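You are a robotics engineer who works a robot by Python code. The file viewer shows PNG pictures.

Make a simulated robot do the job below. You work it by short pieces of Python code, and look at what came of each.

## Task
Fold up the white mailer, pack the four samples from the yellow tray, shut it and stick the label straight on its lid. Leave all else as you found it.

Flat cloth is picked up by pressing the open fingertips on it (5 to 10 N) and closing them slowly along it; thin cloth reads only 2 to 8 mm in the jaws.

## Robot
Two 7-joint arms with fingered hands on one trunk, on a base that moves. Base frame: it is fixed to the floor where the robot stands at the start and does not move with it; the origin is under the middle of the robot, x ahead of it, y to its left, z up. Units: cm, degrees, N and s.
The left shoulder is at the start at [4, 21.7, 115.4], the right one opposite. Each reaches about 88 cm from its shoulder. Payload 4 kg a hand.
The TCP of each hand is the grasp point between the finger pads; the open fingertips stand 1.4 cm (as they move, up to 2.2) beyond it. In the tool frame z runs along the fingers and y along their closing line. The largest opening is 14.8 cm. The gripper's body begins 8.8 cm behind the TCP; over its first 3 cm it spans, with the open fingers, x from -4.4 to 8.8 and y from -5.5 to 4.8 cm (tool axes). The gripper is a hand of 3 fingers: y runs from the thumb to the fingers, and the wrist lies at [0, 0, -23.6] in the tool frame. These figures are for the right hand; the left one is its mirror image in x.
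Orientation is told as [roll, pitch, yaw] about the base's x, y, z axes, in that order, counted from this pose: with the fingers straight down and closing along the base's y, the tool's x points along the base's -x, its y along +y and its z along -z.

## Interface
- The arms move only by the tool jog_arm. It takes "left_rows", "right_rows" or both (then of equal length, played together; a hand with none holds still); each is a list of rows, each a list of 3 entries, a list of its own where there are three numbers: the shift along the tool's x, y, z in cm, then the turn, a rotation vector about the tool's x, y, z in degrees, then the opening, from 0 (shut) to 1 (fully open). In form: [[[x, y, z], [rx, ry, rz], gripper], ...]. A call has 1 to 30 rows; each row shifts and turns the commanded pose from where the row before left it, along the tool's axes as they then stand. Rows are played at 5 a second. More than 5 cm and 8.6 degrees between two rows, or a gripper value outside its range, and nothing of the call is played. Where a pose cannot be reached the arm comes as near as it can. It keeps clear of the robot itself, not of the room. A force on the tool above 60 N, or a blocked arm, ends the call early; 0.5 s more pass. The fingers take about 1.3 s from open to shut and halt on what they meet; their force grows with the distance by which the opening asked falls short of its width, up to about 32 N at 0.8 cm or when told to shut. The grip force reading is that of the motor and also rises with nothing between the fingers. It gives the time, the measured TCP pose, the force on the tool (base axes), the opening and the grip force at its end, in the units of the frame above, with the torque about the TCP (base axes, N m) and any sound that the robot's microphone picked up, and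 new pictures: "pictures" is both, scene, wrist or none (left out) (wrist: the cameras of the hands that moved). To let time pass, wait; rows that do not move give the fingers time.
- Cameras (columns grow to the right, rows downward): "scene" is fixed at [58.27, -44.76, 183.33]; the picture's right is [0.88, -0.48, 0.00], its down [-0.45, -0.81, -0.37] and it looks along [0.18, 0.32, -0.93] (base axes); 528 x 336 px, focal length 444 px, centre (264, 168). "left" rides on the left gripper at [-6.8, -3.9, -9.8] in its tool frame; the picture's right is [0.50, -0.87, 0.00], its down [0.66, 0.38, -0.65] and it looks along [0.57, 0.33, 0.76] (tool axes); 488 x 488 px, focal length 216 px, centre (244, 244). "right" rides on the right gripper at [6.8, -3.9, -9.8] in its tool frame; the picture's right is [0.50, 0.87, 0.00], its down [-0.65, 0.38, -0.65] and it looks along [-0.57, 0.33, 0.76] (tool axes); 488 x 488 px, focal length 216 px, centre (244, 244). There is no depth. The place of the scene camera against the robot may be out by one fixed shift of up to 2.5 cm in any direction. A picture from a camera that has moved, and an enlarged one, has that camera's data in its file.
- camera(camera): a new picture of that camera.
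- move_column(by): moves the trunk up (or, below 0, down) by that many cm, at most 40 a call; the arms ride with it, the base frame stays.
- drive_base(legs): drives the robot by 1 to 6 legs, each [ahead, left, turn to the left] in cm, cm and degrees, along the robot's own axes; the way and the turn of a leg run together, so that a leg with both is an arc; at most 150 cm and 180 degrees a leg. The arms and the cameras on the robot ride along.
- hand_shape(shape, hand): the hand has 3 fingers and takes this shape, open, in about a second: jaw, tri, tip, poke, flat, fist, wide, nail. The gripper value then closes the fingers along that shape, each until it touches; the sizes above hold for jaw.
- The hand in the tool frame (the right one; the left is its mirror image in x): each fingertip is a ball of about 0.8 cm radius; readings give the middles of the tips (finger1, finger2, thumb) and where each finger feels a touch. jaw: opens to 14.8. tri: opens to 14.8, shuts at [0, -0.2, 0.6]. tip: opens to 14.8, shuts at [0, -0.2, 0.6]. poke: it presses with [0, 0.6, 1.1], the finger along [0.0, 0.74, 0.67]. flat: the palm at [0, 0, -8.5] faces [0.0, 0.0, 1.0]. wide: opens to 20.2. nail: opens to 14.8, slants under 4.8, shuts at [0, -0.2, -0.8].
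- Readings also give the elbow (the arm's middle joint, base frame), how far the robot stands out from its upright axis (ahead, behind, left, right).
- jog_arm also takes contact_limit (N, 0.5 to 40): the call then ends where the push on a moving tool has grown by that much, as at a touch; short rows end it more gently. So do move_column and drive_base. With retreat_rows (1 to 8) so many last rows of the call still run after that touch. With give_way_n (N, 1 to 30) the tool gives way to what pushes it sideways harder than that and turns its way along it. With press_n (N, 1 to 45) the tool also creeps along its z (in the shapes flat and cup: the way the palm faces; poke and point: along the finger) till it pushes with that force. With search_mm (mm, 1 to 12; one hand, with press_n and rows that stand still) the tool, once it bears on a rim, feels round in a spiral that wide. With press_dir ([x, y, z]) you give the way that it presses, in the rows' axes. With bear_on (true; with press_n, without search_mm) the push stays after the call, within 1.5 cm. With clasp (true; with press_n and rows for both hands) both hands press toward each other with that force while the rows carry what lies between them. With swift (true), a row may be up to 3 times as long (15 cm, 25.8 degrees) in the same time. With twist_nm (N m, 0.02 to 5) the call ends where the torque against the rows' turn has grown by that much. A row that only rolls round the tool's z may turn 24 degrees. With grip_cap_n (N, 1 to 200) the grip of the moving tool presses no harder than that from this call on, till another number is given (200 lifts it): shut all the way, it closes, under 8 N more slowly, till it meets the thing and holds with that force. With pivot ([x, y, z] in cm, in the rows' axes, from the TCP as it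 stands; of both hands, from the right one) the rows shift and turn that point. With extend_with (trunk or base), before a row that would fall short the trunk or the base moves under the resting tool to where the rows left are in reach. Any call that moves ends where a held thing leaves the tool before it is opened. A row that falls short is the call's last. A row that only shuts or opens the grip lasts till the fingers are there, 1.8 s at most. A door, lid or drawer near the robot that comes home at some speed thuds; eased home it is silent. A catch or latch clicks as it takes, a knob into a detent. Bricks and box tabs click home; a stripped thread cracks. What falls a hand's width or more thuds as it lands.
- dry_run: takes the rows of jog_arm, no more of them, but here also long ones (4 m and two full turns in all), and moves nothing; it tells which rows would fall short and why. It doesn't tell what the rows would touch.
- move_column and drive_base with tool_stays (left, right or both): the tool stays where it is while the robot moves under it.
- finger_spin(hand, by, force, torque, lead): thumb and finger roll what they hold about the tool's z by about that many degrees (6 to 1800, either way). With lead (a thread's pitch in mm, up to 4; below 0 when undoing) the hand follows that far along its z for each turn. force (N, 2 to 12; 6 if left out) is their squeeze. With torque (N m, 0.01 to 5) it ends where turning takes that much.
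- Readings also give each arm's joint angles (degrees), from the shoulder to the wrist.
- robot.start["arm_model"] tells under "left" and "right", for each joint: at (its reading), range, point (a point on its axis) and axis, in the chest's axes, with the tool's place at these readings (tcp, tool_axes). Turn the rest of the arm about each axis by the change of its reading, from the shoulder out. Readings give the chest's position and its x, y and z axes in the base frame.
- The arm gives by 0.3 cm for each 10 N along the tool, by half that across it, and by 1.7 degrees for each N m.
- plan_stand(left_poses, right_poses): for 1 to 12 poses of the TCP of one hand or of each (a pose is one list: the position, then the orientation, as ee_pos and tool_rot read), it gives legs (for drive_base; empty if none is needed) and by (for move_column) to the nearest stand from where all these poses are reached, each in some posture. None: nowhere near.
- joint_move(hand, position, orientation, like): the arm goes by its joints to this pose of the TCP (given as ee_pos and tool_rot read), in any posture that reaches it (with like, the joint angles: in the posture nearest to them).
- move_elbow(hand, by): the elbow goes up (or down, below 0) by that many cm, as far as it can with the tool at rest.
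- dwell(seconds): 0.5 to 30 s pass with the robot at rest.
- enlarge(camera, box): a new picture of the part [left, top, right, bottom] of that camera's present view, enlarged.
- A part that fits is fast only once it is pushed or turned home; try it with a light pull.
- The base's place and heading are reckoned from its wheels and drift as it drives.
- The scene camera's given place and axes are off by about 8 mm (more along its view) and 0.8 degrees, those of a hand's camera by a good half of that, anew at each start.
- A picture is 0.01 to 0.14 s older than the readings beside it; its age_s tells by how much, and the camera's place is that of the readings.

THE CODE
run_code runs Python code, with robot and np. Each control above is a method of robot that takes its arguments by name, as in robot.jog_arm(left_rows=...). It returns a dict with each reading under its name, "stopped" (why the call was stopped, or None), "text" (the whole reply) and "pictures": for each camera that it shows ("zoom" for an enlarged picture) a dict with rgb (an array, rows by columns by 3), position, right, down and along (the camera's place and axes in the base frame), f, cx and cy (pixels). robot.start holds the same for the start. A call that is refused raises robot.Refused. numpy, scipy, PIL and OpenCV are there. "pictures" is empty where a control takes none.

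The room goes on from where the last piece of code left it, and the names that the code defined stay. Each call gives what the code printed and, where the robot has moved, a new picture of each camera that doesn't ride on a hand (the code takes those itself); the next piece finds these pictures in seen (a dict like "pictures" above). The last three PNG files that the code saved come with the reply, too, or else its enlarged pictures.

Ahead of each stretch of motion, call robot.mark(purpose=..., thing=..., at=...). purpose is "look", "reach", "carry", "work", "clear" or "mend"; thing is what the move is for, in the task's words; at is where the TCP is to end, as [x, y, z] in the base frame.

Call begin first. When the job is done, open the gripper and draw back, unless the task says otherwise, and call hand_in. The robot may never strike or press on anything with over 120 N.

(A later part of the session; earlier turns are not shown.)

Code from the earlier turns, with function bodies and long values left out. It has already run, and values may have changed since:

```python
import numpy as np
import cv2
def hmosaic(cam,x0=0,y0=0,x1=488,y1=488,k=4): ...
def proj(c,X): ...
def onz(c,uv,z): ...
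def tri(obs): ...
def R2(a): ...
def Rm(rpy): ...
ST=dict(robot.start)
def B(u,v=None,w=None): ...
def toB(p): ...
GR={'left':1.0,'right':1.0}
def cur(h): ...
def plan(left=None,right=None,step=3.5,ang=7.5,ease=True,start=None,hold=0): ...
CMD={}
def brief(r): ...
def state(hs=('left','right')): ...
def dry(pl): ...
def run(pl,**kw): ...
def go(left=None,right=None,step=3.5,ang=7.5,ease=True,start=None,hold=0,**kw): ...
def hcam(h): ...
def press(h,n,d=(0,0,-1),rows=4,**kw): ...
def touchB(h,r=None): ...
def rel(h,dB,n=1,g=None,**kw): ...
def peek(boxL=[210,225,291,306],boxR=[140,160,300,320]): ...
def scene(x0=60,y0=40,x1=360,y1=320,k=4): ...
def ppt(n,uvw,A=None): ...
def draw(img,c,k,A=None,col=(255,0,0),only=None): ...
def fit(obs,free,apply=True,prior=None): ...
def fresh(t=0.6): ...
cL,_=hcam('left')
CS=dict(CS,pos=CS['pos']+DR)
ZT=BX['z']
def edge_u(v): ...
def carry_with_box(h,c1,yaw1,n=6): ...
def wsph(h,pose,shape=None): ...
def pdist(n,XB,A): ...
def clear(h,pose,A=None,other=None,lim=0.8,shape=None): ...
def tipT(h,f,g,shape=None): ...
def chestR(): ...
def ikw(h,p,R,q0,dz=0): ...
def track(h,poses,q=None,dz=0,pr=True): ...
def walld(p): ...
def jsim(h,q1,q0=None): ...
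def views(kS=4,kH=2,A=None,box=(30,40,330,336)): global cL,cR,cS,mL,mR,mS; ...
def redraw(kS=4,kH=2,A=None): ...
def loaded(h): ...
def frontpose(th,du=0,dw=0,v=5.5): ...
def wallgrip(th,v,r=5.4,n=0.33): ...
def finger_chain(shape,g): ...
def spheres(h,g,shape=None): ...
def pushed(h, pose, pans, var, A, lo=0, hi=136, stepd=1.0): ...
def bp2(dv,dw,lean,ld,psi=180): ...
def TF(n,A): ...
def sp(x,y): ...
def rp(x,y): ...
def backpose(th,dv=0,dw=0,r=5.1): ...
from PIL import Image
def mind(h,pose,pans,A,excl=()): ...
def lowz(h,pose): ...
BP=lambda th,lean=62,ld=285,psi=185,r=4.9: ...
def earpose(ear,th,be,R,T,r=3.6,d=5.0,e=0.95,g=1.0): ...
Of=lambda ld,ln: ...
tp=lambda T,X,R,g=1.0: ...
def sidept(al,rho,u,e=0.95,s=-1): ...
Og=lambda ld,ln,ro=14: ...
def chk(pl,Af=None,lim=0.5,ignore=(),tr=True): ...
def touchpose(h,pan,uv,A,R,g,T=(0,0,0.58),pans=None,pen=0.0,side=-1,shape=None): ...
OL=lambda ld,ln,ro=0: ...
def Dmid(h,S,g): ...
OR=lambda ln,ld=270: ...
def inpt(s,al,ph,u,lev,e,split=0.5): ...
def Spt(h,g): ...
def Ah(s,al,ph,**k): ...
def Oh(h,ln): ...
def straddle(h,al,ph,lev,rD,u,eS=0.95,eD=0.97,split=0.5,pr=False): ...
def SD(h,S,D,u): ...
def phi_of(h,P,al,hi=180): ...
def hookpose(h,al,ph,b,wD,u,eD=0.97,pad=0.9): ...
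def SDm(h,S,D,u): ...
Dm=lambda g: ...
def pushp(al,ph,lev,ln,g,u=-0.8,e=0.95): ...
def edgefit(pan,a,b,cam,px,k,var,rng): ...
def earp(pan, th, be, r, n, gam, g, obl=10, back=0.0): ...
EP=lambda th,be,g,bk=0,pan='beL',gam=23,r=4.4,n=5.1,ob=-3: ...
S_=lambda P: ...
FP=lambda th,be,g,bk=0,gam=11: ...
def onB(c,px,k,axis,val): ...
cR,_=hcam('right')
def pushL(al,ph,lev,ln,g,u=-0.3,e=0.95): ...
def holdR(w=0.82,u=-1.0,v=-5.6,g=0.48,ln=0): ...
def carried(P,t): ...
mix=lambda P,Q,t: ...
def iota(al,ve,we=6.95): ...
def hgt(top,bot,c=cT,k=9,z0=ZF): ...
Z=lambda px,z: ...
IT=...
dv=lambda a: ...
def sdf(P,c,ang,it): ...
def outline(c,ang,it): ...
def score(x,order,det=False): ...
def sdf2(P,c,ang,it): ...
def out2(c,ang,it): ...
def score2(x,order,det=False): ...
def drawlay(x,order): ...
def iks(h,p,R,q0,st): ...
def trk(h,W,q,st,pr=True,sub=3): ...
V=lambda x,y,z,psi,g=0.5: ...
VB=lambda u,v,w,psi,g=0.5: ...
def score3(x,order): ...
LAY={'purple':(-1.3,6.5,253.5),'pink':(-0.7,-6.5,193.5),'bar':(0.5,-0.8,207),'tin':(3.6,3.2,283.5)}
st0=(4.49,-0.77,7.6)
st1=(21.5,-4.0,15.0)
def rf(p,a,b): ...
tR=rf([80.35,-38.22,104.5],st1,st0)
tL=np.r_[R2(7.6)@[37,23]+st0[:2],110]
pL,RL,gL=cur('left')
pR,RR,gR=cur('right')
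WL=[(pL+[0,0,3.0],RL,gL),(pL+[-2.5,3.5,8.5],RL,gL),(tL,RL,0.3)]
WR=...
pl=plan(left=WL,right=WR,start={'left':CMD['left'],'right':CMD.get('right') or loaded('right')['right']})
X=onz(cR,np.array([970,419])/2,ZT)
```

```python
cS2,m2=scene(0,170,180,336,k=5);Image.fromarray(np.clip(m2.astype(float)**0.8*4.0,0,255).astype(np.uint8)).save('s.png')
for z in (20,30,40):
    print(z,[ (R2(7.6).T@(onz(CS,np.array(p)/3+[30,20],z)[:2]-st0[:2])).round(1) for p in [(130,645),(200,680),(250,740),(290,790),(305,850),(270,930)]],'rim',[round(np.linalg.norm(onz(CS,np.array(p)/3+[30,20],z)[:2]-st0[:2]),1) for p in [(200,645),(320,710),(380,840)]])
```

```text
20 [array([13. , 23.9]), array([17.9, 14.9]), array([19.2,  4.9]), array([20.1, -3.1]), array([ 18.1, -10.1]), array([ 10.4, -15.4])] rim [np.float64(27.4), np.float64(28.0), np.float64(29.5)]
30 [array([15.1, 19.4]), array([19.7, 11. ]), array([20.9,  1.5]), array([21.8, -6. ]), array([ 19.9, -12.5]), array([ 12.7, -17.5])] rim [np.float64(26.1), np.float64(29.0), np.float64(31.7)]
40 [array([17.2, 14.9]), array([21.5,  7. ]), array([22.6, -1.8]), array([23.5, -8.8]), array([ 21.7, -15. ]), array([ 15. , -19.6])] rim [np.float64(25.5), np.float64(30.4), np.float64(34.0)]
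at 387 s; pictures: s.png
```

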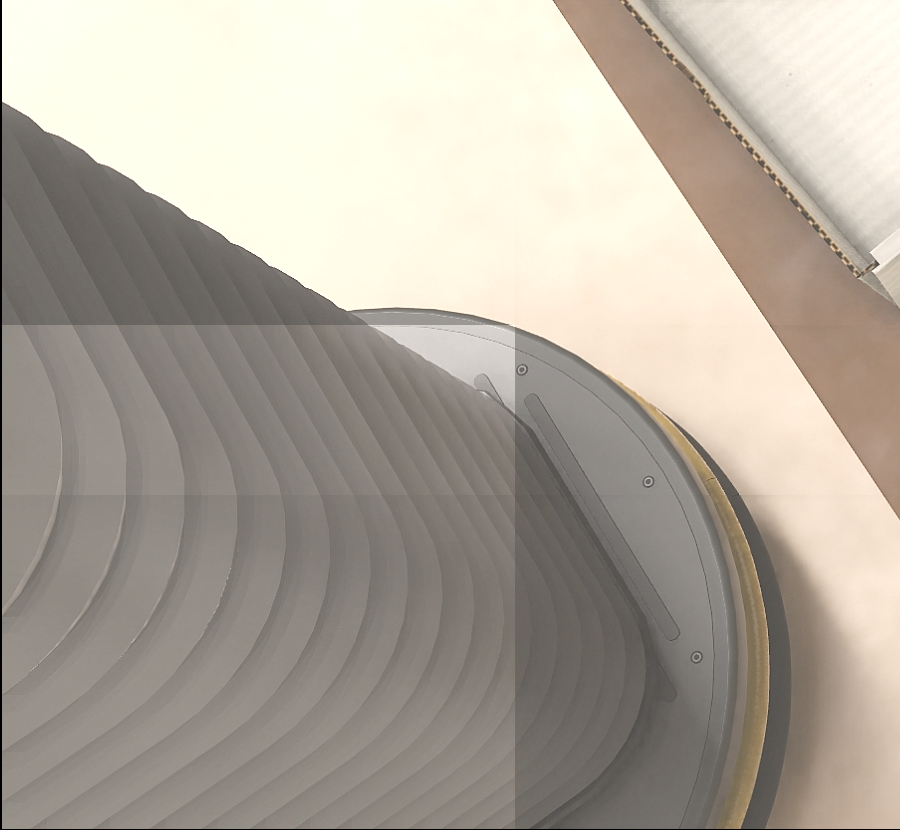

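```python
robot.mark(purpose="reach",thing="purple sample box in the yellow tray",at=[80.4,-37.0,97.5])
r=robot.drive_base(legs=[[17.1,-4.6,7.4]]);brief(r);print(ST['robot x, y, heading'],ST['right_elbow'],walld(ST['right_elbow']))
if not r['stopped']:
    r=robot.move_column(by=-6.5);brief(r)
CMD.clear();state();print(ST['right_ee_pos'],ST['chest position']);views(box=(30,20,528,336),kS=3)
```

```text
t 389.9 stopped None []
[21.37, -1.89, 14.9] [55.77, -48.81, 130.71] 11.218877999999997
t 391.2 stopped None []
left tcpB [ 1.64 31.42 16.98] rot [2.8, -6.2, -99.2] F [ 0.4 -0.2  0.7] gap 4.53 gf 0.0 
   tipsB [[1.95, 28.35, 16.75], [4.08, 33.13, 16.21], [-1.16, 32.54, 16.3]] tool [[-2.67, 1.44, 0.6], [2.59, 1.57, 0.58], [0.03, -3.05, 0.54]] 
   q [102.0, 59.0, -90.7, 130.2, 136.0, -105.0, 80.5] elbow [32.56, 53.97, 124.73]
right tcpB [ 14.64 -39.58  11.74] rot [-0.3, 0.0, -119.0] F [-0.7 -0.8  0.8] gap 7.07 gf 0.1 
   tipsB [[18.85, -38.22, 11.14], [13.66, -43.93, 11.16], [11.45, -36.68, 11.17]] tool [[3.84, 2.19, 0.59], [-3.87, 2.22, 0.57], [-0.01, -4.31, 0.6]] 
   q [106.6, 66.8, -111.2, 86.8, -114.6, 101.8, -149.1] elbow [55.38, -49.08, 124.2]
[80.54, -36.02, 98.08] [22.14, -1.96, 120.4]
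at 391 s; pictures: scene, s.png, h.png
```

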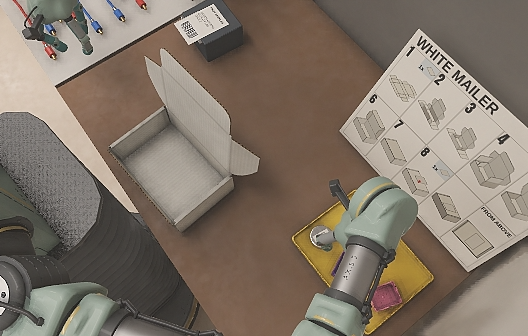

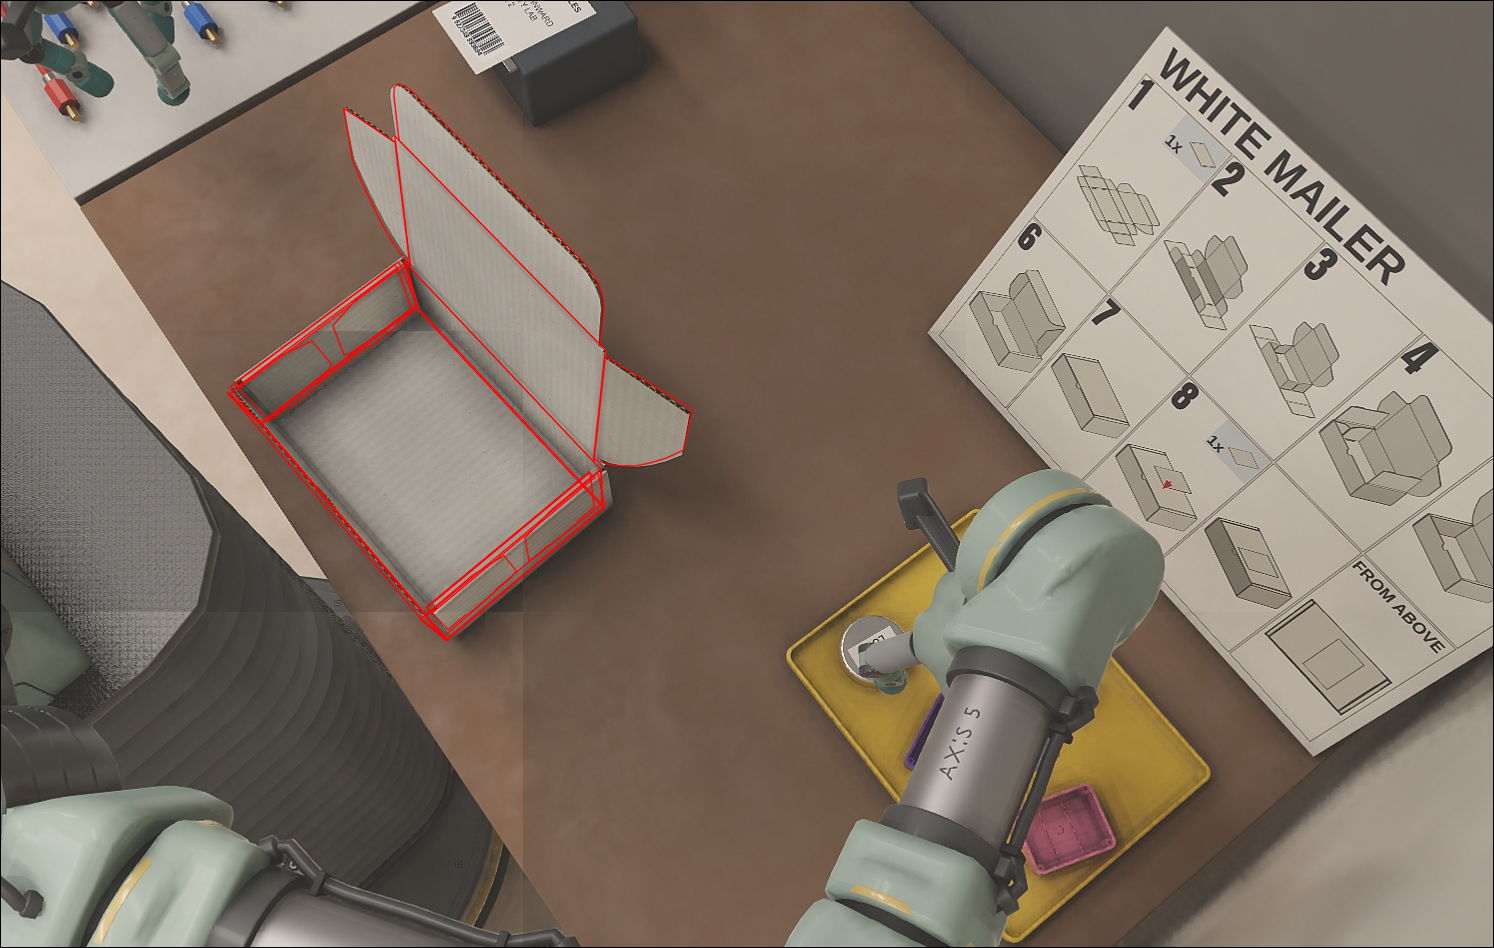

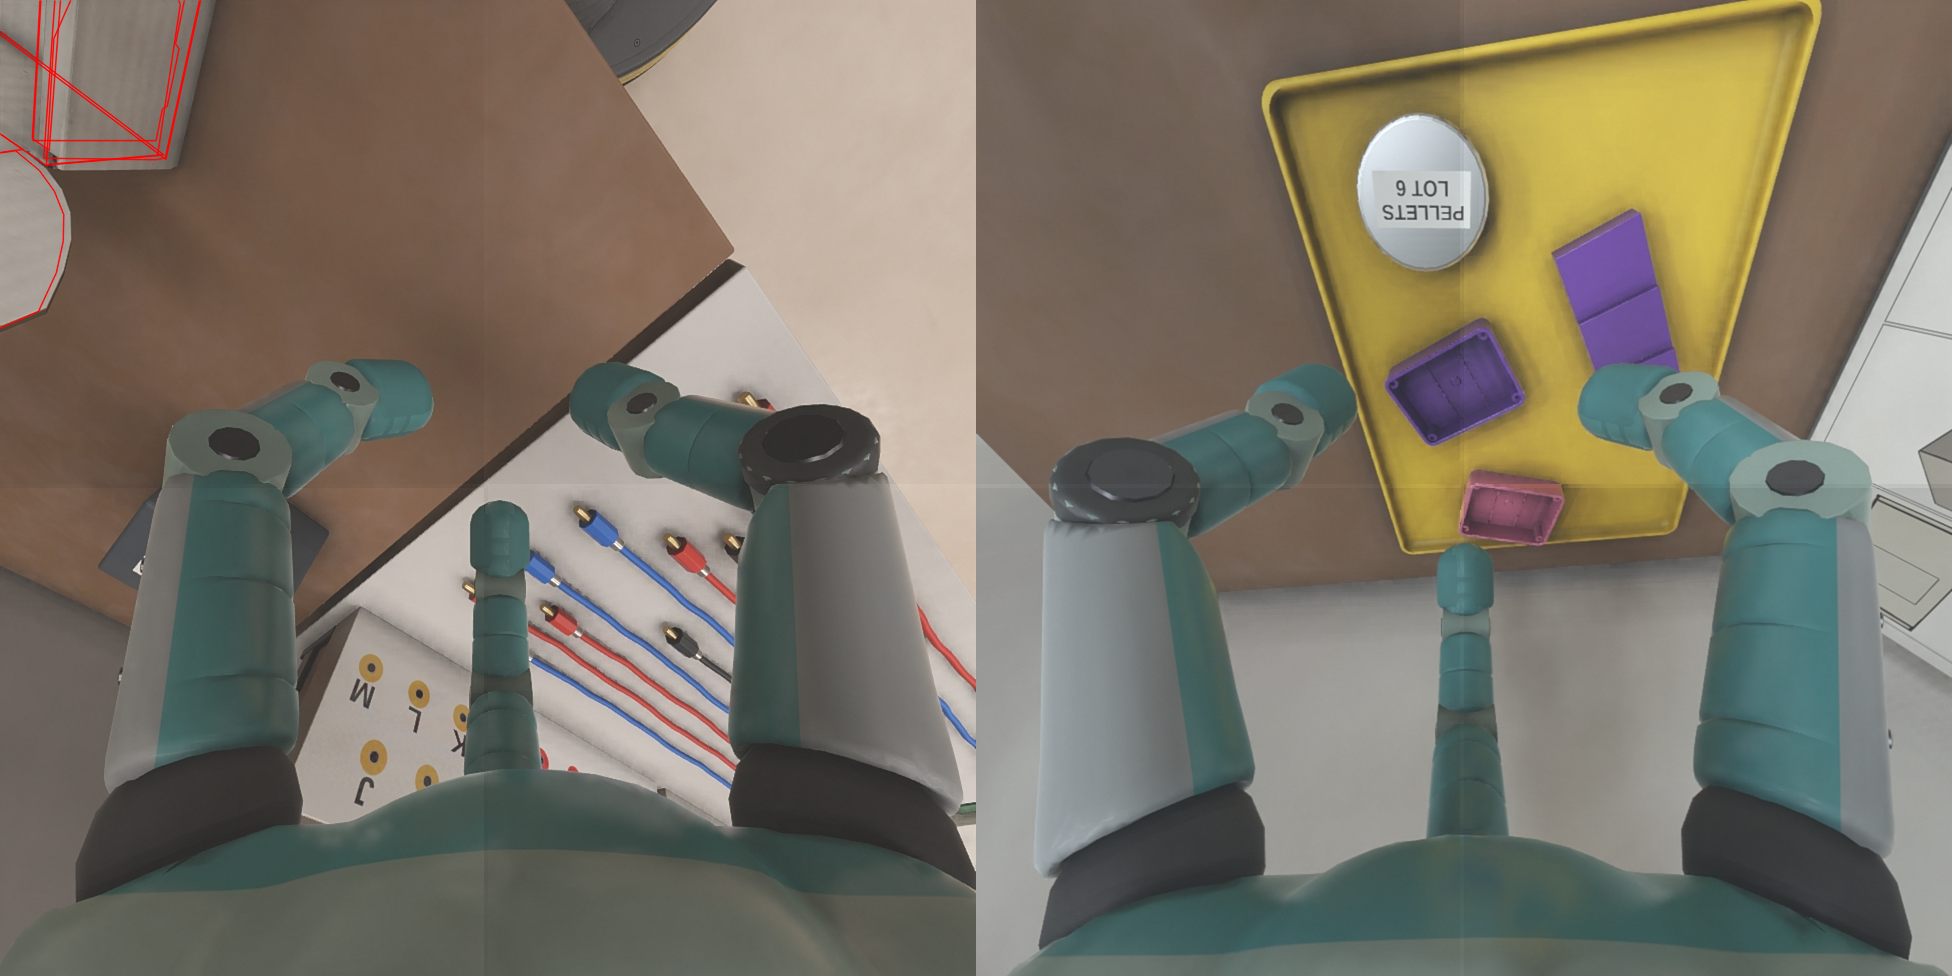

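```python
ITEM={'tin':dict(c=np.array([79.04,-30.11]),ang=158),'purple':dict(c=np.array([80.35,-38.22]),ang=31),'bar':dict(c=np.array([88.28,-35.09]),ang=299),'pink':dict(c=np.array([83.87,-46.82]),ang=80)}
ZF=86.4
def rrect(c,ang,a,b,rc,n=8):
    P=[]
    for sx,sy,a0 in((1,1,0),(-1,1,90),(-1,-1,180),(1,-1,270)):
        for t in np.linspace(a0,a0+90,n):P.append(np.array([sx*(a-rc),sy*(b-rc)])+rc*dv(t))
    return np.array(P)@R2(ang).T+c
def itemlines(nm,c,ang,z0):
    it=IT[nm]
    if nm=='bar':
        o=[]
        for k,hh in enumerate((0.58,1.14,1.7)):
            P=rrect(c+dv(ang)*(k-1)*2.967,ang,1.483,1.8,0.01,2);o.append(np.c_[P,np.full(len(P),z0+hh)])
        return o
    P=rrect(c,ang,it['a'],it['b'],it['rc']);return [np.c_[P,np.full(len(P),z0+it['h'])]]
def poly(img,c,k,Ls,off=(0,0),col=(0,255,0)):
    for X in Ls:
        if ((X-c['pos'])@c['R'][:,2]).min()<0.5:continue
        uv=(proj(c,X)-off)*k-0.5;cv2.polylines(img,[(uv*16).astype(np.int32)],True,col,1,cv2.LINE_AA,4)
    return img
mT=hmosaic('right',130,0,440,290,k=5)
TRAY=np.array([(91.57,-24.63),(73.38,-27.31),(76.89,-51.29),(94.97,-48.71)])
def showtray():
    o=mT.copy()
    for nm,d in ITEM.items():poly(o,cR,5,itemlines(nm,d['c'],d['ang'],ZF),(130,0))
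    poly(o,cR,5,[np.c_[TRAY,np.full(4,ZT+1.2)]],(130,0),(255,0,0));Image.fromarray(o).save('t.png')
showtray()
```

```text
at 391 s; pictures: t.png
```

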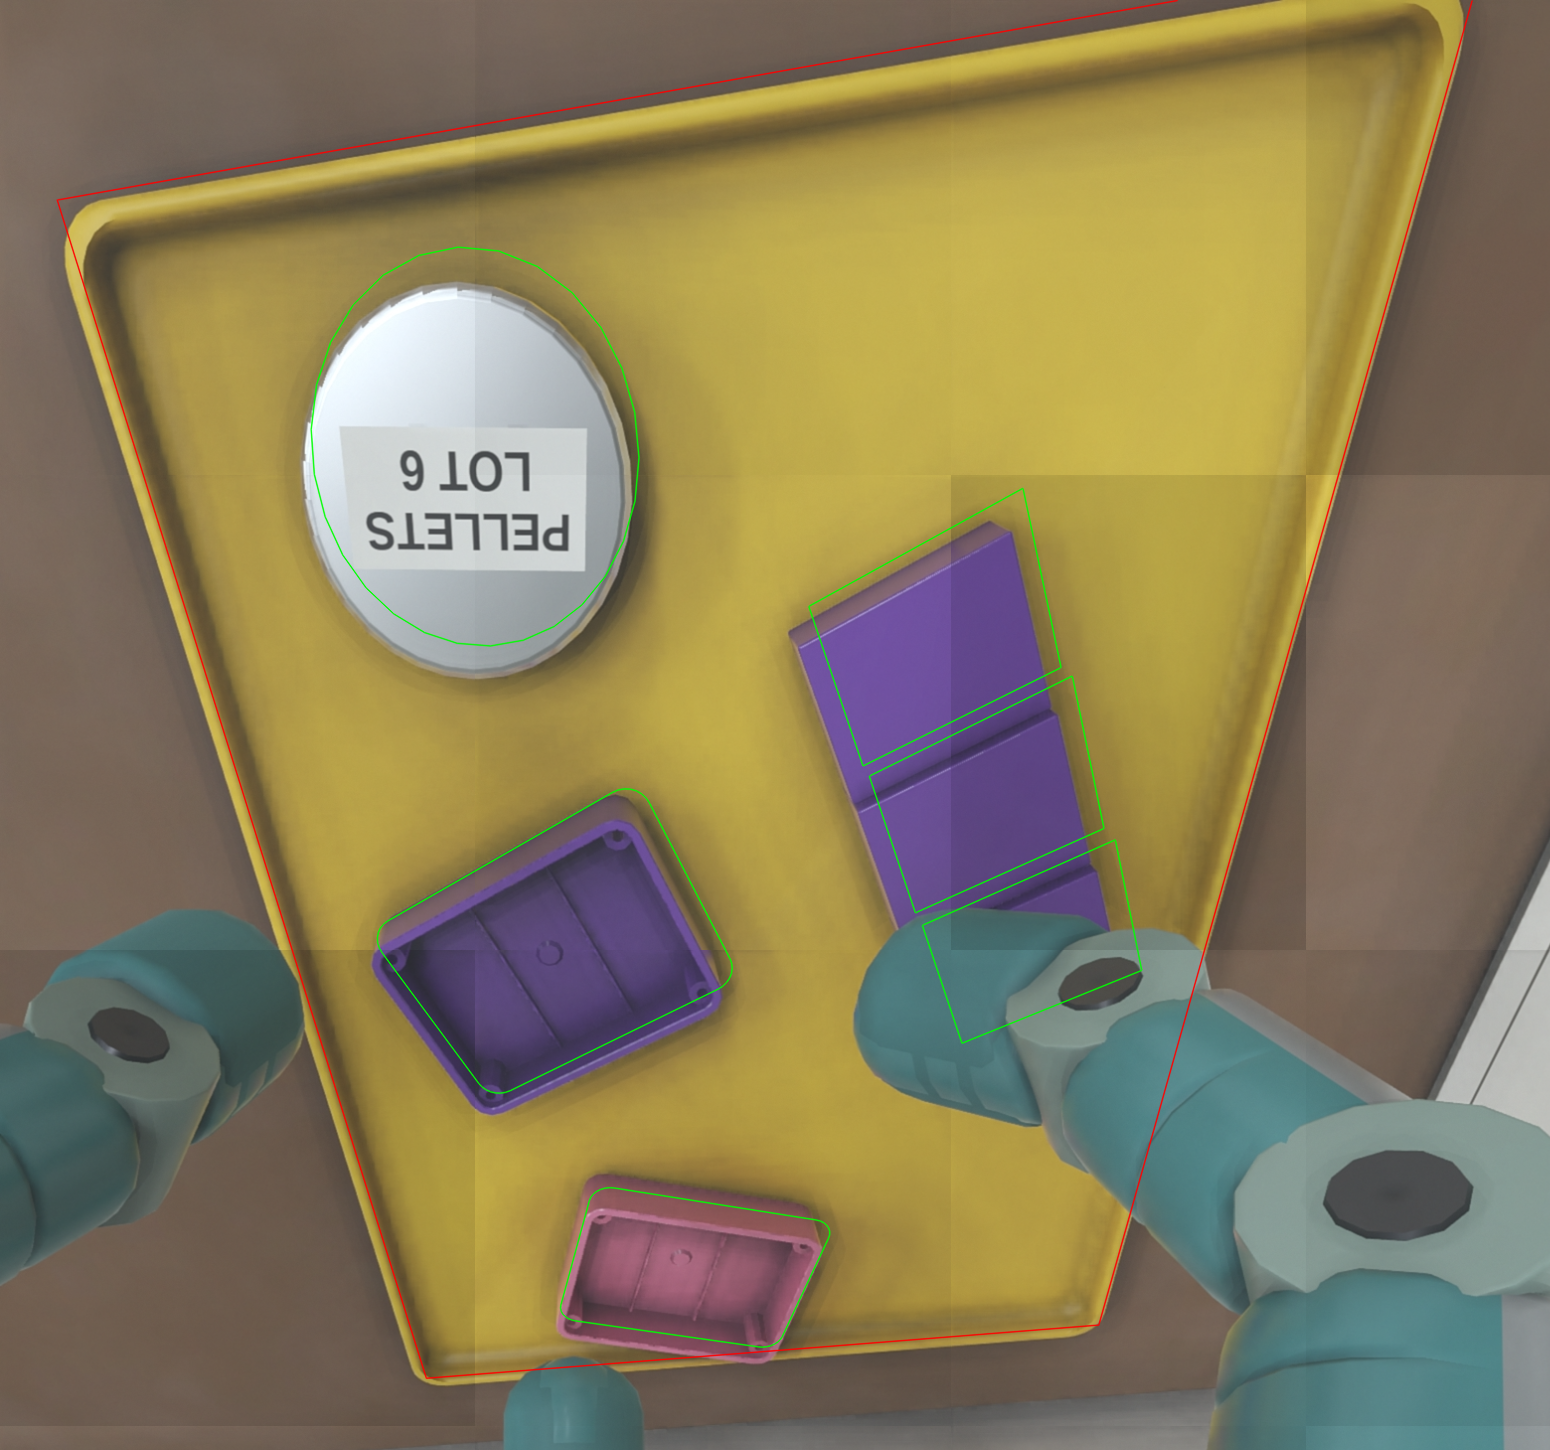

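```python
for px in [(1220-976,592),(1720-976,557)]:
    X=onz(cR,np.array(px)/2,ZT);print('table right edge now',X.round(2),'before line y',round(-59.1+(X[0]-53.9)*0.1,2))
X=onz(cL,np.array([734,250])/2,ZT);print('front-left corner now',X.round(2),'edge line x',45.81-0.1393*X[1])
X=onz(cL,np.array([567,2])/2,ZT);print('front edge now',X.round(2),'edge line x',45.81-0.1393*X[1])
X=onz(cL,np.array([310,622])/2,ZT);print('left edge now',X.round(2))
print('scene: corner',onz(CS,np.array([80,203])/3+[30,20],ZT).round(2),'left edge',onz(CS,np.array([400,10])/3+[30,20],ZT).round(2),'right edge',onz(CS,np.array([1145,944])/3+[30,20],ZT).round(2),onz(CS,np.array([1310,758])/3+[30,20],ZT).round(2))
P=lambda p:np.array(p)/5+[130,0];Q=lambda p:np.array(p)/3+[30,20]
F={'pur a':((617,839),(946,696)),'pur b':((701,993),(993,723)),'pur c':((491,1095),(957,790)),'pur d':((393,958),(909,760)),'pur o':((549,952),(949,745)),
'pink a':((602,1217),(1015,817)),'pink b':((803,1247),(1086,789)),'pink c':((760,1345),(1111,842)),'pink d':((573,1324),(1036,870)),'pink o':((681,1257),(1060,830)),
'bar a':((1012,533),(976,600)),'bar b':((799,648),(951,640))}
for k,(a,b) in F.items():
    X,e=tri([(cR,P(a)),(CS,Q(b))]);print(k,X.round(2),np.round(e,2),'| at nominal z',onz(cR,P(a),ZF+{'o':0.2}.get(k[-1],0.58 if 'bar' in k else 1.4)).round(2))
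```

```text
table right edge now [ 61.11 -58.03  86.34] before line y -58.38
table right edge now [100.13 -52.7   86.34] before line y -54.48
front-left corner now [40.32 34.66 86.34] edge line x 40.98210930867597
front edge now [42.19 21.22 86.34] edge line x 42.85409869894562
left edge now [89.38 42.51 86.34]
scene: corner [41.21 34.64 86.34] left edge [72.84 40.03 86.34] right edge [ 84.77 -55.73  86.34] [102.28 -51.32  86.34]
pur a [ 81.43 -35.39  88.99] [0.04 0.04] | at nominal z [ 81.45 -35.83  87.8 ]
pur b [ 83.29 -38.54  88.68] [0.09 0.09] | at nominal z [ 83.33 -38.98  87.8 ]
pur c [ 78.89 -41.21  88.28] [0.11 0.11] | at nominal z [ 78.96 -41.59  87.8 ]
pur d [ 77.07 -37.93  88.45] [0.13 0.13] | at nominal z [ 77.07 -38.34  87.8 ]
pur o [ 80.18 -38.29  87.48] [0.02 0.02] | at nominal z [ 80.19 -38.73  86.6 ]
pink a [ 81.4  -44.61  88.25] [0.12 0.12] | at nominal z [ 81.55 -45.04  87.8 ]
pink b [ 86.46 -45.39  88.39] [0.08 0.08] | at nominal z [ 86.55 -45.89  87.8 ]
pink c [ 85.98 -49.1   88.14] [0.1 0.1] | at nominal z [ 85.97 -49.42  87.8 ]
pink d [ 80.76 -48.18  88.27] [0.18 0.18] | at nominal z [ 80.94 -48.75  87.8 ]
pink o [ 83.7  -46.81  87.26] [0.05 0.05] | at nominal z [ 83.76 -47.38  86.6 ]
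bar a [ 87.01 -30.65  89.11] [0.06 0.06] | at nominal z [ 87.7  -30.94  86.98]
bar b [ 84.01 -32.25  89.04] [0.08 0.08] | at nominal z [ 84.48 -32.71  86.98]
at 391 s; pictures: none, as the robot has not moved
```

```python
cR0,mT0=cR,mT
FP={k:P(v[0]) for k,v in F.items()}
ZF=86.6
pts=np.array([onz(cR0,FP['pur '+k],ZF+1.4)[:2] for k in 'abcd']);c=pts.mean(0);d=(pts[0]+pts[1]-pts[2]-pts[3]);print(c,np.degrees(np.arctan2(d[1],d[0])))
ITEM['purple']=dict(c=c,ang=np.degrees(np.arctan2(d[1],d[0])))
def graspT(nm):
    d=ITEM[nm];return d['c']+dv(d['ang'])*IT[nm]['off']
gr=lambda r_:(r_-0.65)/7.6
psi=ITEM['purple']['ang']+210;T=graspT('purple')
robot.mark(purpose="reach",thing="purple sample box",at=[float(T[0]),float(T[1]),ZF+1.5])
r=go(right=[V(T[0],T[1],ZF+4.6,psi,gr(4.4))],step=2.5)
cR,_=hcam('right');mT=hmosaic('right',110,40,400,300,k=5)
def showT(off=(110,40),k=5,extra=()):
    o=mT.copy()
    for nm,d in ITEM.items():poly(o,cR,k,itemlines(nm,d['c'],d['ang'],ZF),off)
    poly(o,cR,k,[np.c_[TRAY+[-0.12,-0.28],np.full(4,ZT+1.2)]],off,(255,0,0));poly(o,cR,k,extra,off,(255,255,255));Image.fromarray(o).save('t.png')
def tipcirc(T,psi,r_,z): return [np.c_[T+dv(psi+a)*r_+0.8*np.array([dv(t) for t in range(0,360,20)]),np.full(18,z)] for a in (30,150,270)]
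showT(extra=tipcirc(T,psi,4.4,ZF+0.9));state(('right',))
```

```text
[ 80.20287176 -38.57822424] 30.342032900315832
rows 5 | every row is in reach
t 392.8 stopped None ["right joints allow a turn about the tool's z of: [330.0, -20.0]"]
   right err [ 0.23 -0.07 -0.04] 0.2
right tcpB [ 13.85 -42.09   4.82] rot [0.0, -0.1, -119.5] F [-0.2  0.6  0.4] gap 7.23 gf 0.1 
   tipsB [[18.07, -40.77, 4.23], [12.84, -46.43, 4.26], [10.58, -39.05, 4.11]] tool [[3.84, 2.19, 0.59], [-3.87, 2.22, 0.57], [-0.01, -4.47, 0.71]] 
   q [97.1, 68.8, -110.6, 84.9, -113.1, 90.7, -147.1] elbow [54.85, -49.78, 121.43]
at 393 s; pictures: scene, t.png
```

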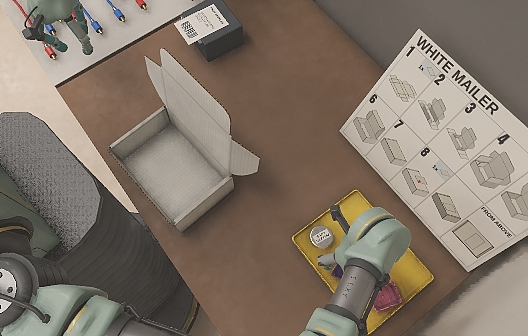

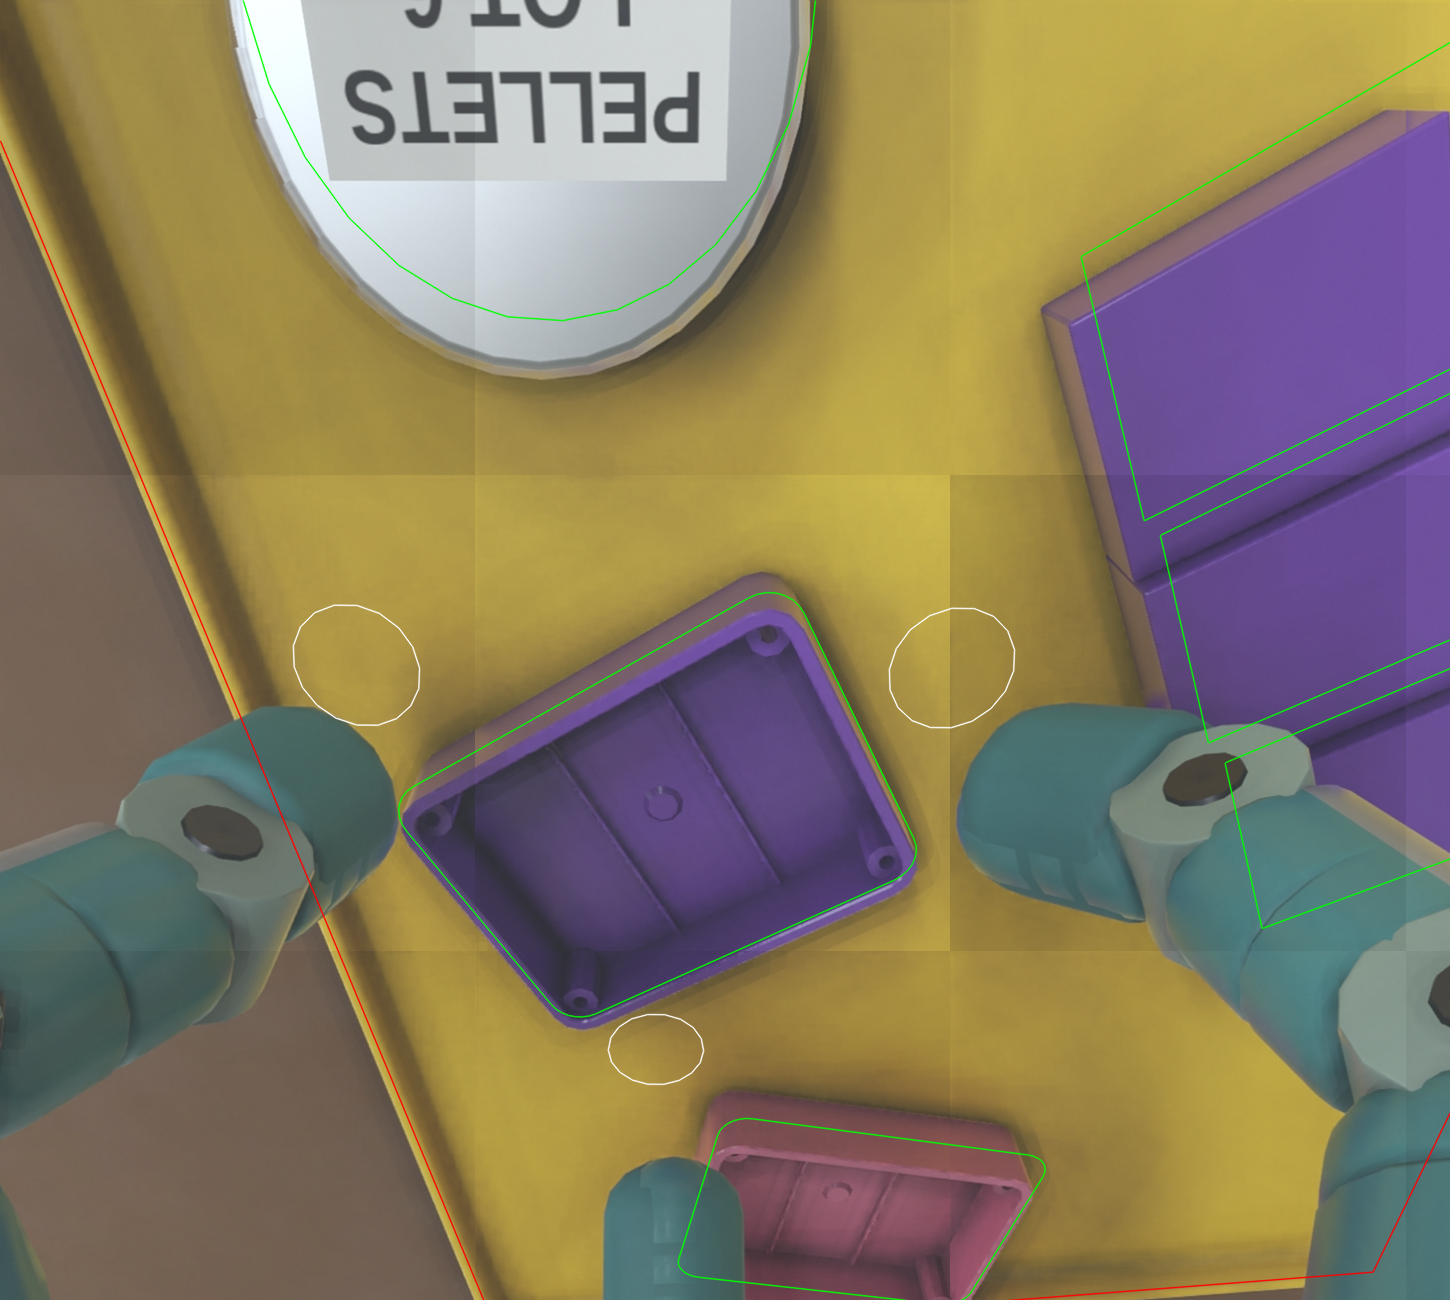

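```python
P2=lambda p:np.array(p)/5+[110,40]
G={'pur a':(768,635),'pur b':(886,861),'pur c':(580,1000),'pur d':(431,819),'pur o':(662,803),'pink b':(1006,1187),'pink o':(837,1192),'bar b':(1071,325)}
FP['bar foot']=P((789,633));G['bar foot']=(1042,309);FP['lab1']=P((585,571));G['lab1']=(726,181)
for k,v in G.items():
    X,e=tri([(cR0,FP[k]),(cR,P2(v))]);print(k,X.round(2),np.round(e,2),'| nominal',onz(cR,P2(v),ZF+{'o':0.2,'t':0}.get(k[-1],0.58 if 'bar' in k else 1.3)).round(2))
print(onz(cR,P2((768,573)),ZF),onz(cR,P2((768,608)),ZF+1.4))
```

```text
pur a [ 81.4  -35.46  88.79] [0.02 0.02] | nominal [ 81.48 -35.82  87.9 ]
pur b [ 83.19 -38.5   88.71] [0.02 0.02] | nominal [ 83.38 -39.02  87.9 ]
pur c [ 79.01 -41.12  88.49] [0. 0.] | nominal [ 78.95 -41.61  87.9 ]
pur d [ 77.28 -37.78  88.95] [0.03 0.03] | nominal [ 77.05 -38.42  87.9 ]
pur o [ 80.21 -37.73  88.63] [0. 0.] | nominal [ 80.21 -38.75  86.8 ]
pink b [ 86.35 -45.37  88.41] [0.03 0.03] | nominal [ 86.58 -45.99  87.9 ]
pink o [ 83.58 -46.47  87.62] [0.02 0.02] | nominal [ 83.77 -47.44  86.8 ]
bar b [ 84.31 -32.53  87.99] [0.04 0.04] | nominal [ 84.6  -32.68  87.18]
bar foot [ 84.32 -32.55  86.84] [0.04 0.04] | nominal [ 84.42 -32.61  86.6 ]
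lab1 [ 80.73 -31.43  88.27] [0.03 0.03] | nominal [ 80.77 -31.45  87.9 ]
[ 81.55575504 -35.51280021  86.6       ] [ 81.45149849 -35.46013721  88.        ]
at 393 s; pictures: none, as the robot has not moved
```

```python
ITEM['purple']['c']=np.array([80.2,-38.48]);T=graspT('purple')
r=go(right=[V(T[0],T[1],87.85,psi,GR['right'])],step=0.6,ease=False,contact_limit=3)
state(('right',));print(ST['right_ee_pos'])
```

```text
rows 6 | every row is in reach
t 395.0 stopped stopped in row 6 (right hand): the force on the tool changed by as much as was asked; the commanded pose now lies on the row's line, as far along as the tool got ["right joints allow a turn about the tool's z of: [320.0, -30.0]", "stopped in row 6 (right hand): the force on the tool changed by as much as was asked; the commanded pose now lies on the row's line, as far along as the tool got"]
   right err [0.02 0.13 0.13] 0.3
right tcpB [ 13.66 -41.79   1.64] rot [-0.1, 0.0, -119.9] F [-0.  -0.1 -0.6] gap 7.27 gf 0.0 
   tipsB [[17.89, -40.5, 1.05], [12.59, -46.18, 1.1], [10.4, -38.73, 0.94]] tool [[3.84, 2.19, 0.59], [-3.92, 2.24, 0.54], [-0.01, -4.47, 0.71]] 
   q [92.3, 68.1, -110.1, 84.2, -112.2, 85.6, -144.4] elbow [55.3, -49.47, 120.28]
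[80.1, -38.4, 87.98]
at 395 s; pictures: scene
```

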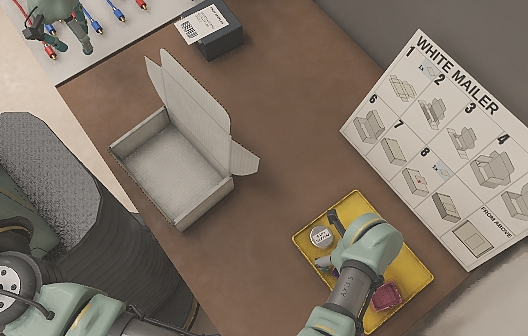

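```python
def grip(h,cap,g=0.0,n=1,**kw):
    r=robot.jog_arm(**{h+'_rows':[[[0,0,0],[0,0,0],g]]*n},grip_cap_n=cap,**kw);GR[h]=g;brief(r);CMD.pop(h,None);return r
r=grip('right',10);state(('right',))
cR,_=hcam('right');mT=hmosaic('right',110,40,400,330,k=5);showT()
```

```text
t 396.5 stopped None ['left_mean force: [-0.06, 0.02, 0.23]', 'right_mean force: [0.09, -0.09, 1.13]', 'right_touch: [[2.27, 1.32, 0.53], [-2.66, 1.29, 0.57], [-0.41, -2.47, 0.49]]', "right joints allow a turn about the tool's z of: [320.0, -30.0]"]
right tcpB [ 13.69 -41.84   1.57] rot [-0.1, -0.1, -119.9] F [-0.   0.3  0.7] gap 5.15 gf 10.0 
   tipsB [[16.78, -40.93, 1.06], [13.0, -45.26, 1.1], [11.48, -39.76, 1.08]] tool [[2.79, 1.62, 0.51], [-2.96, 1.85, 0.48], [0.0, -3.03, 0.5]] 
   q [92.3, 68.2, -110.1, 84.4, -112.3, 85.6, -144.2] elbow [55.23, -49.39, 120.36]
at 396 s; pictures: scene, t.png
```

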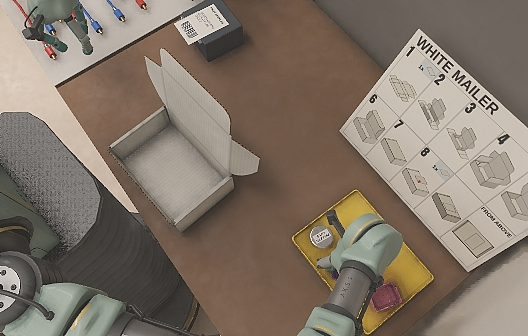

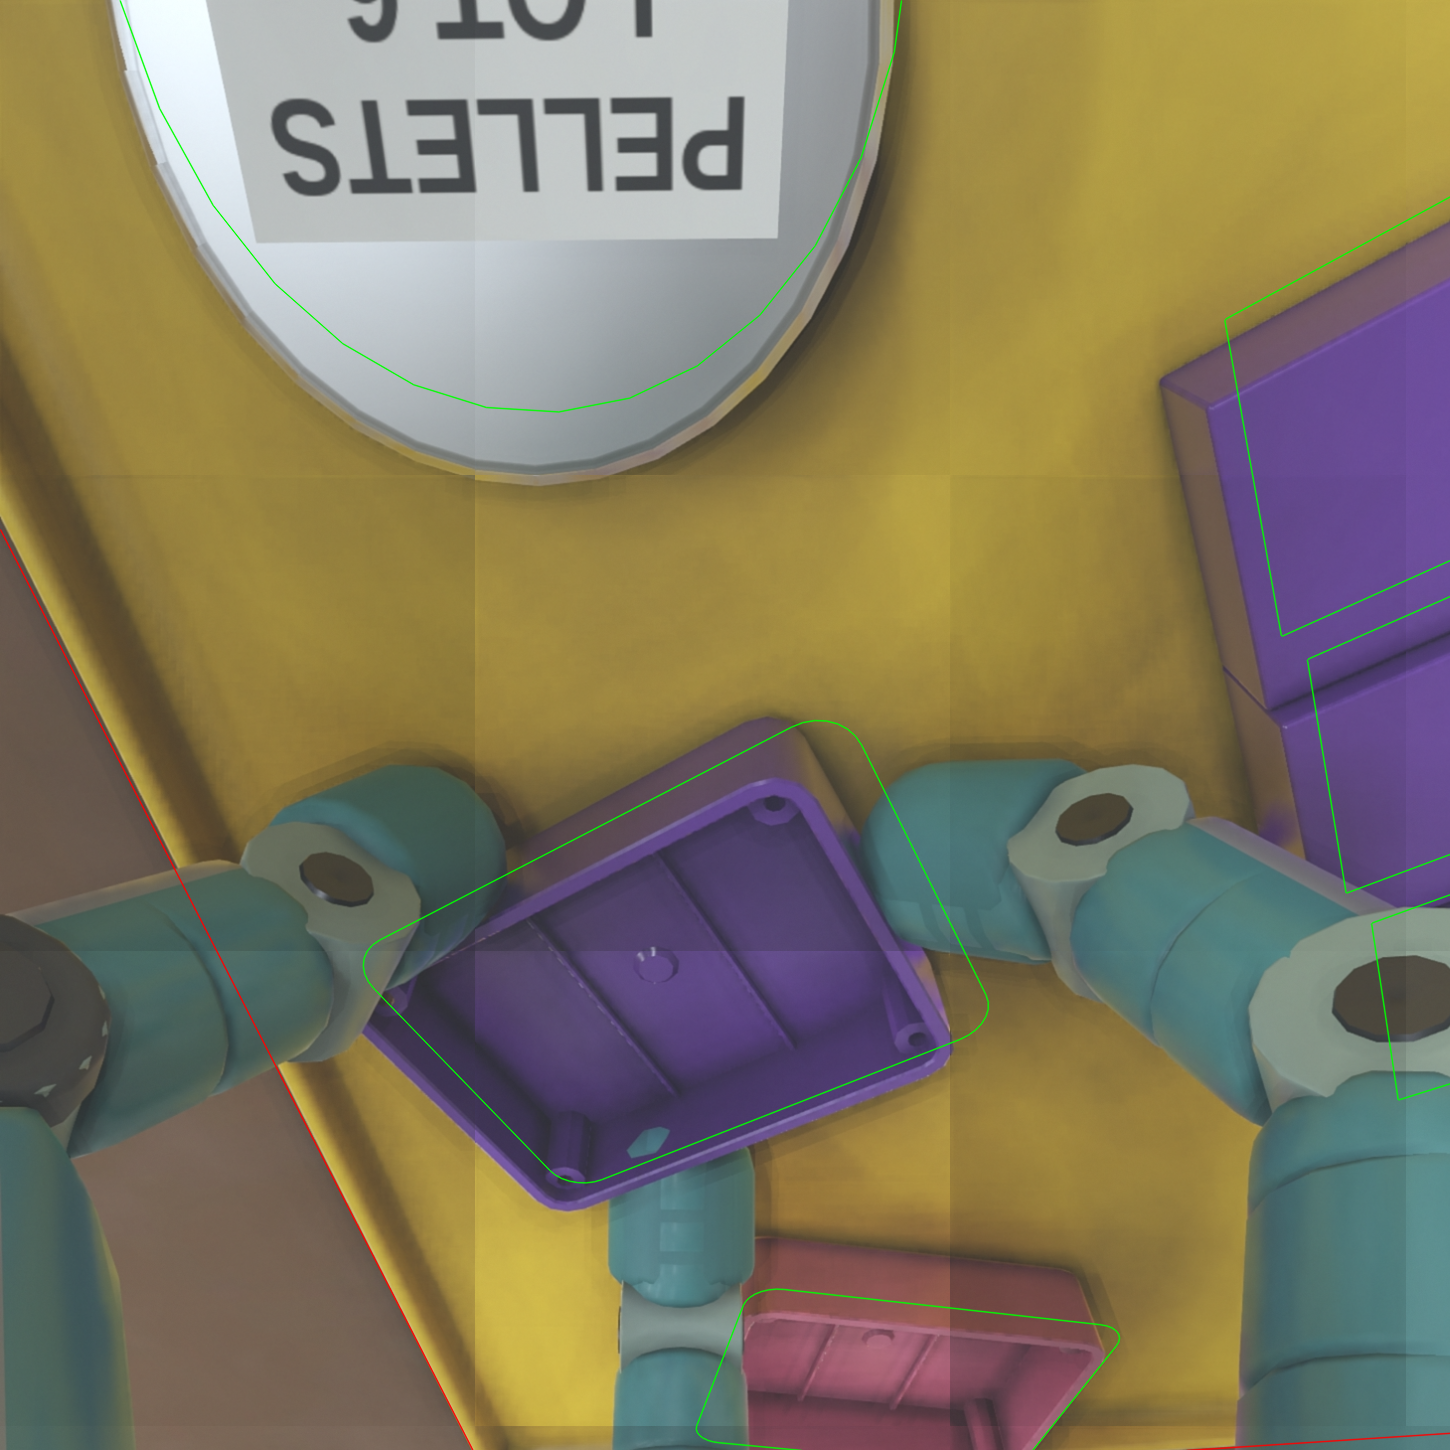

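```python
def carry(nm,wtop=9.5):
    p,R,g=cur('right');ps0=ST['right_tool_rot'][2]%360;u,v,ps=LAY[nm]
    W=[(p+[0,0,3.5],R,g),V(*(p+[-4,3.5,8.5]),ps0+(ps-ps0)*0.25,g),VB(1.5,-22,11.8,ps0+(ps-ps0)*0.7,g)]
    if v>-3:W+=[VB(u-0.3,-8,11.3,ps,g)]
    W+=[VB(u,v,wtop,ps,g)]
    return plan(right=W)
pl=carry('purple');ok=dry(pl);chk(pl,lim=1.0)
robot.mark(purpose="carry",thing="purple sample box",at=[float(a) for a in B(-1.3,6.5,1.5)])
if ok: r=run(pl);state(('right',));views(box=(30,20,528,336),kS=3)
```

```text
rows 19 | every row is in reach
2 R [ 12.5 -40.2   8.3]  IK e0.0 wall10 [ 102   70 -111   91 -116   97 -146]
3 R [ 10.7 -37.6  10. ]  IK e0.0 wall9 [ 105   72 -110   99 -117  101 -143]
4 R [  9.  -35.2  10.6]  IK e0.0 wall9 [ 106   73 -110  106 -118  102 -139]
5 R [  7.2 -32.5  11.1]  IK e0.0 wall9 [ 107   73 -109  113 -119  103 -134]
6 R [  5.3 -29.6  11.4]  IK e0.0 wall9 [ 107   72 -108  119 -119  103 -128]
7 R [  3.6 -26.5  11.7]  IK e0.0 wall10 [ 106   71 -107  126 -119  103 -121]
{'right': array([  94,   15,  -96,  126, -121,  101,  -69])}
t 401.6 stopped None ['right_touch: [[2.33, 1.22, 0.53], [-2.74, 1.15, 0.43], [-0.24, -2.8, 0.55]]', "right joints allow a turn about the tool's z of: [270.0, -110.0]"]
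   right err [-0.1   0.03  0.02] 0.3
right tcpB [-1.4   6.53  9.52] rot [0.2, 0.2, -106.5] F [ 1.2  0.6 -0.3] gap 5.08 gf 9.9 
   tipsB [[1.25, 8.22, 9.06], [-1.41, 3.26, 9.02], [-4.21, 8.13, 8.9]] tool [[2.78, 1.45, 0.48], [-2.84, 1.62, 0.5], [-0.02, -3.23, 0.61]] 
   q [93.6, 15.8, -95.9, 127.2, -122.0, 101.2, -68.5] elbow [67.44, -19.55, 122.53]
at 402 s; pictures: scene, s.png, h.png
```

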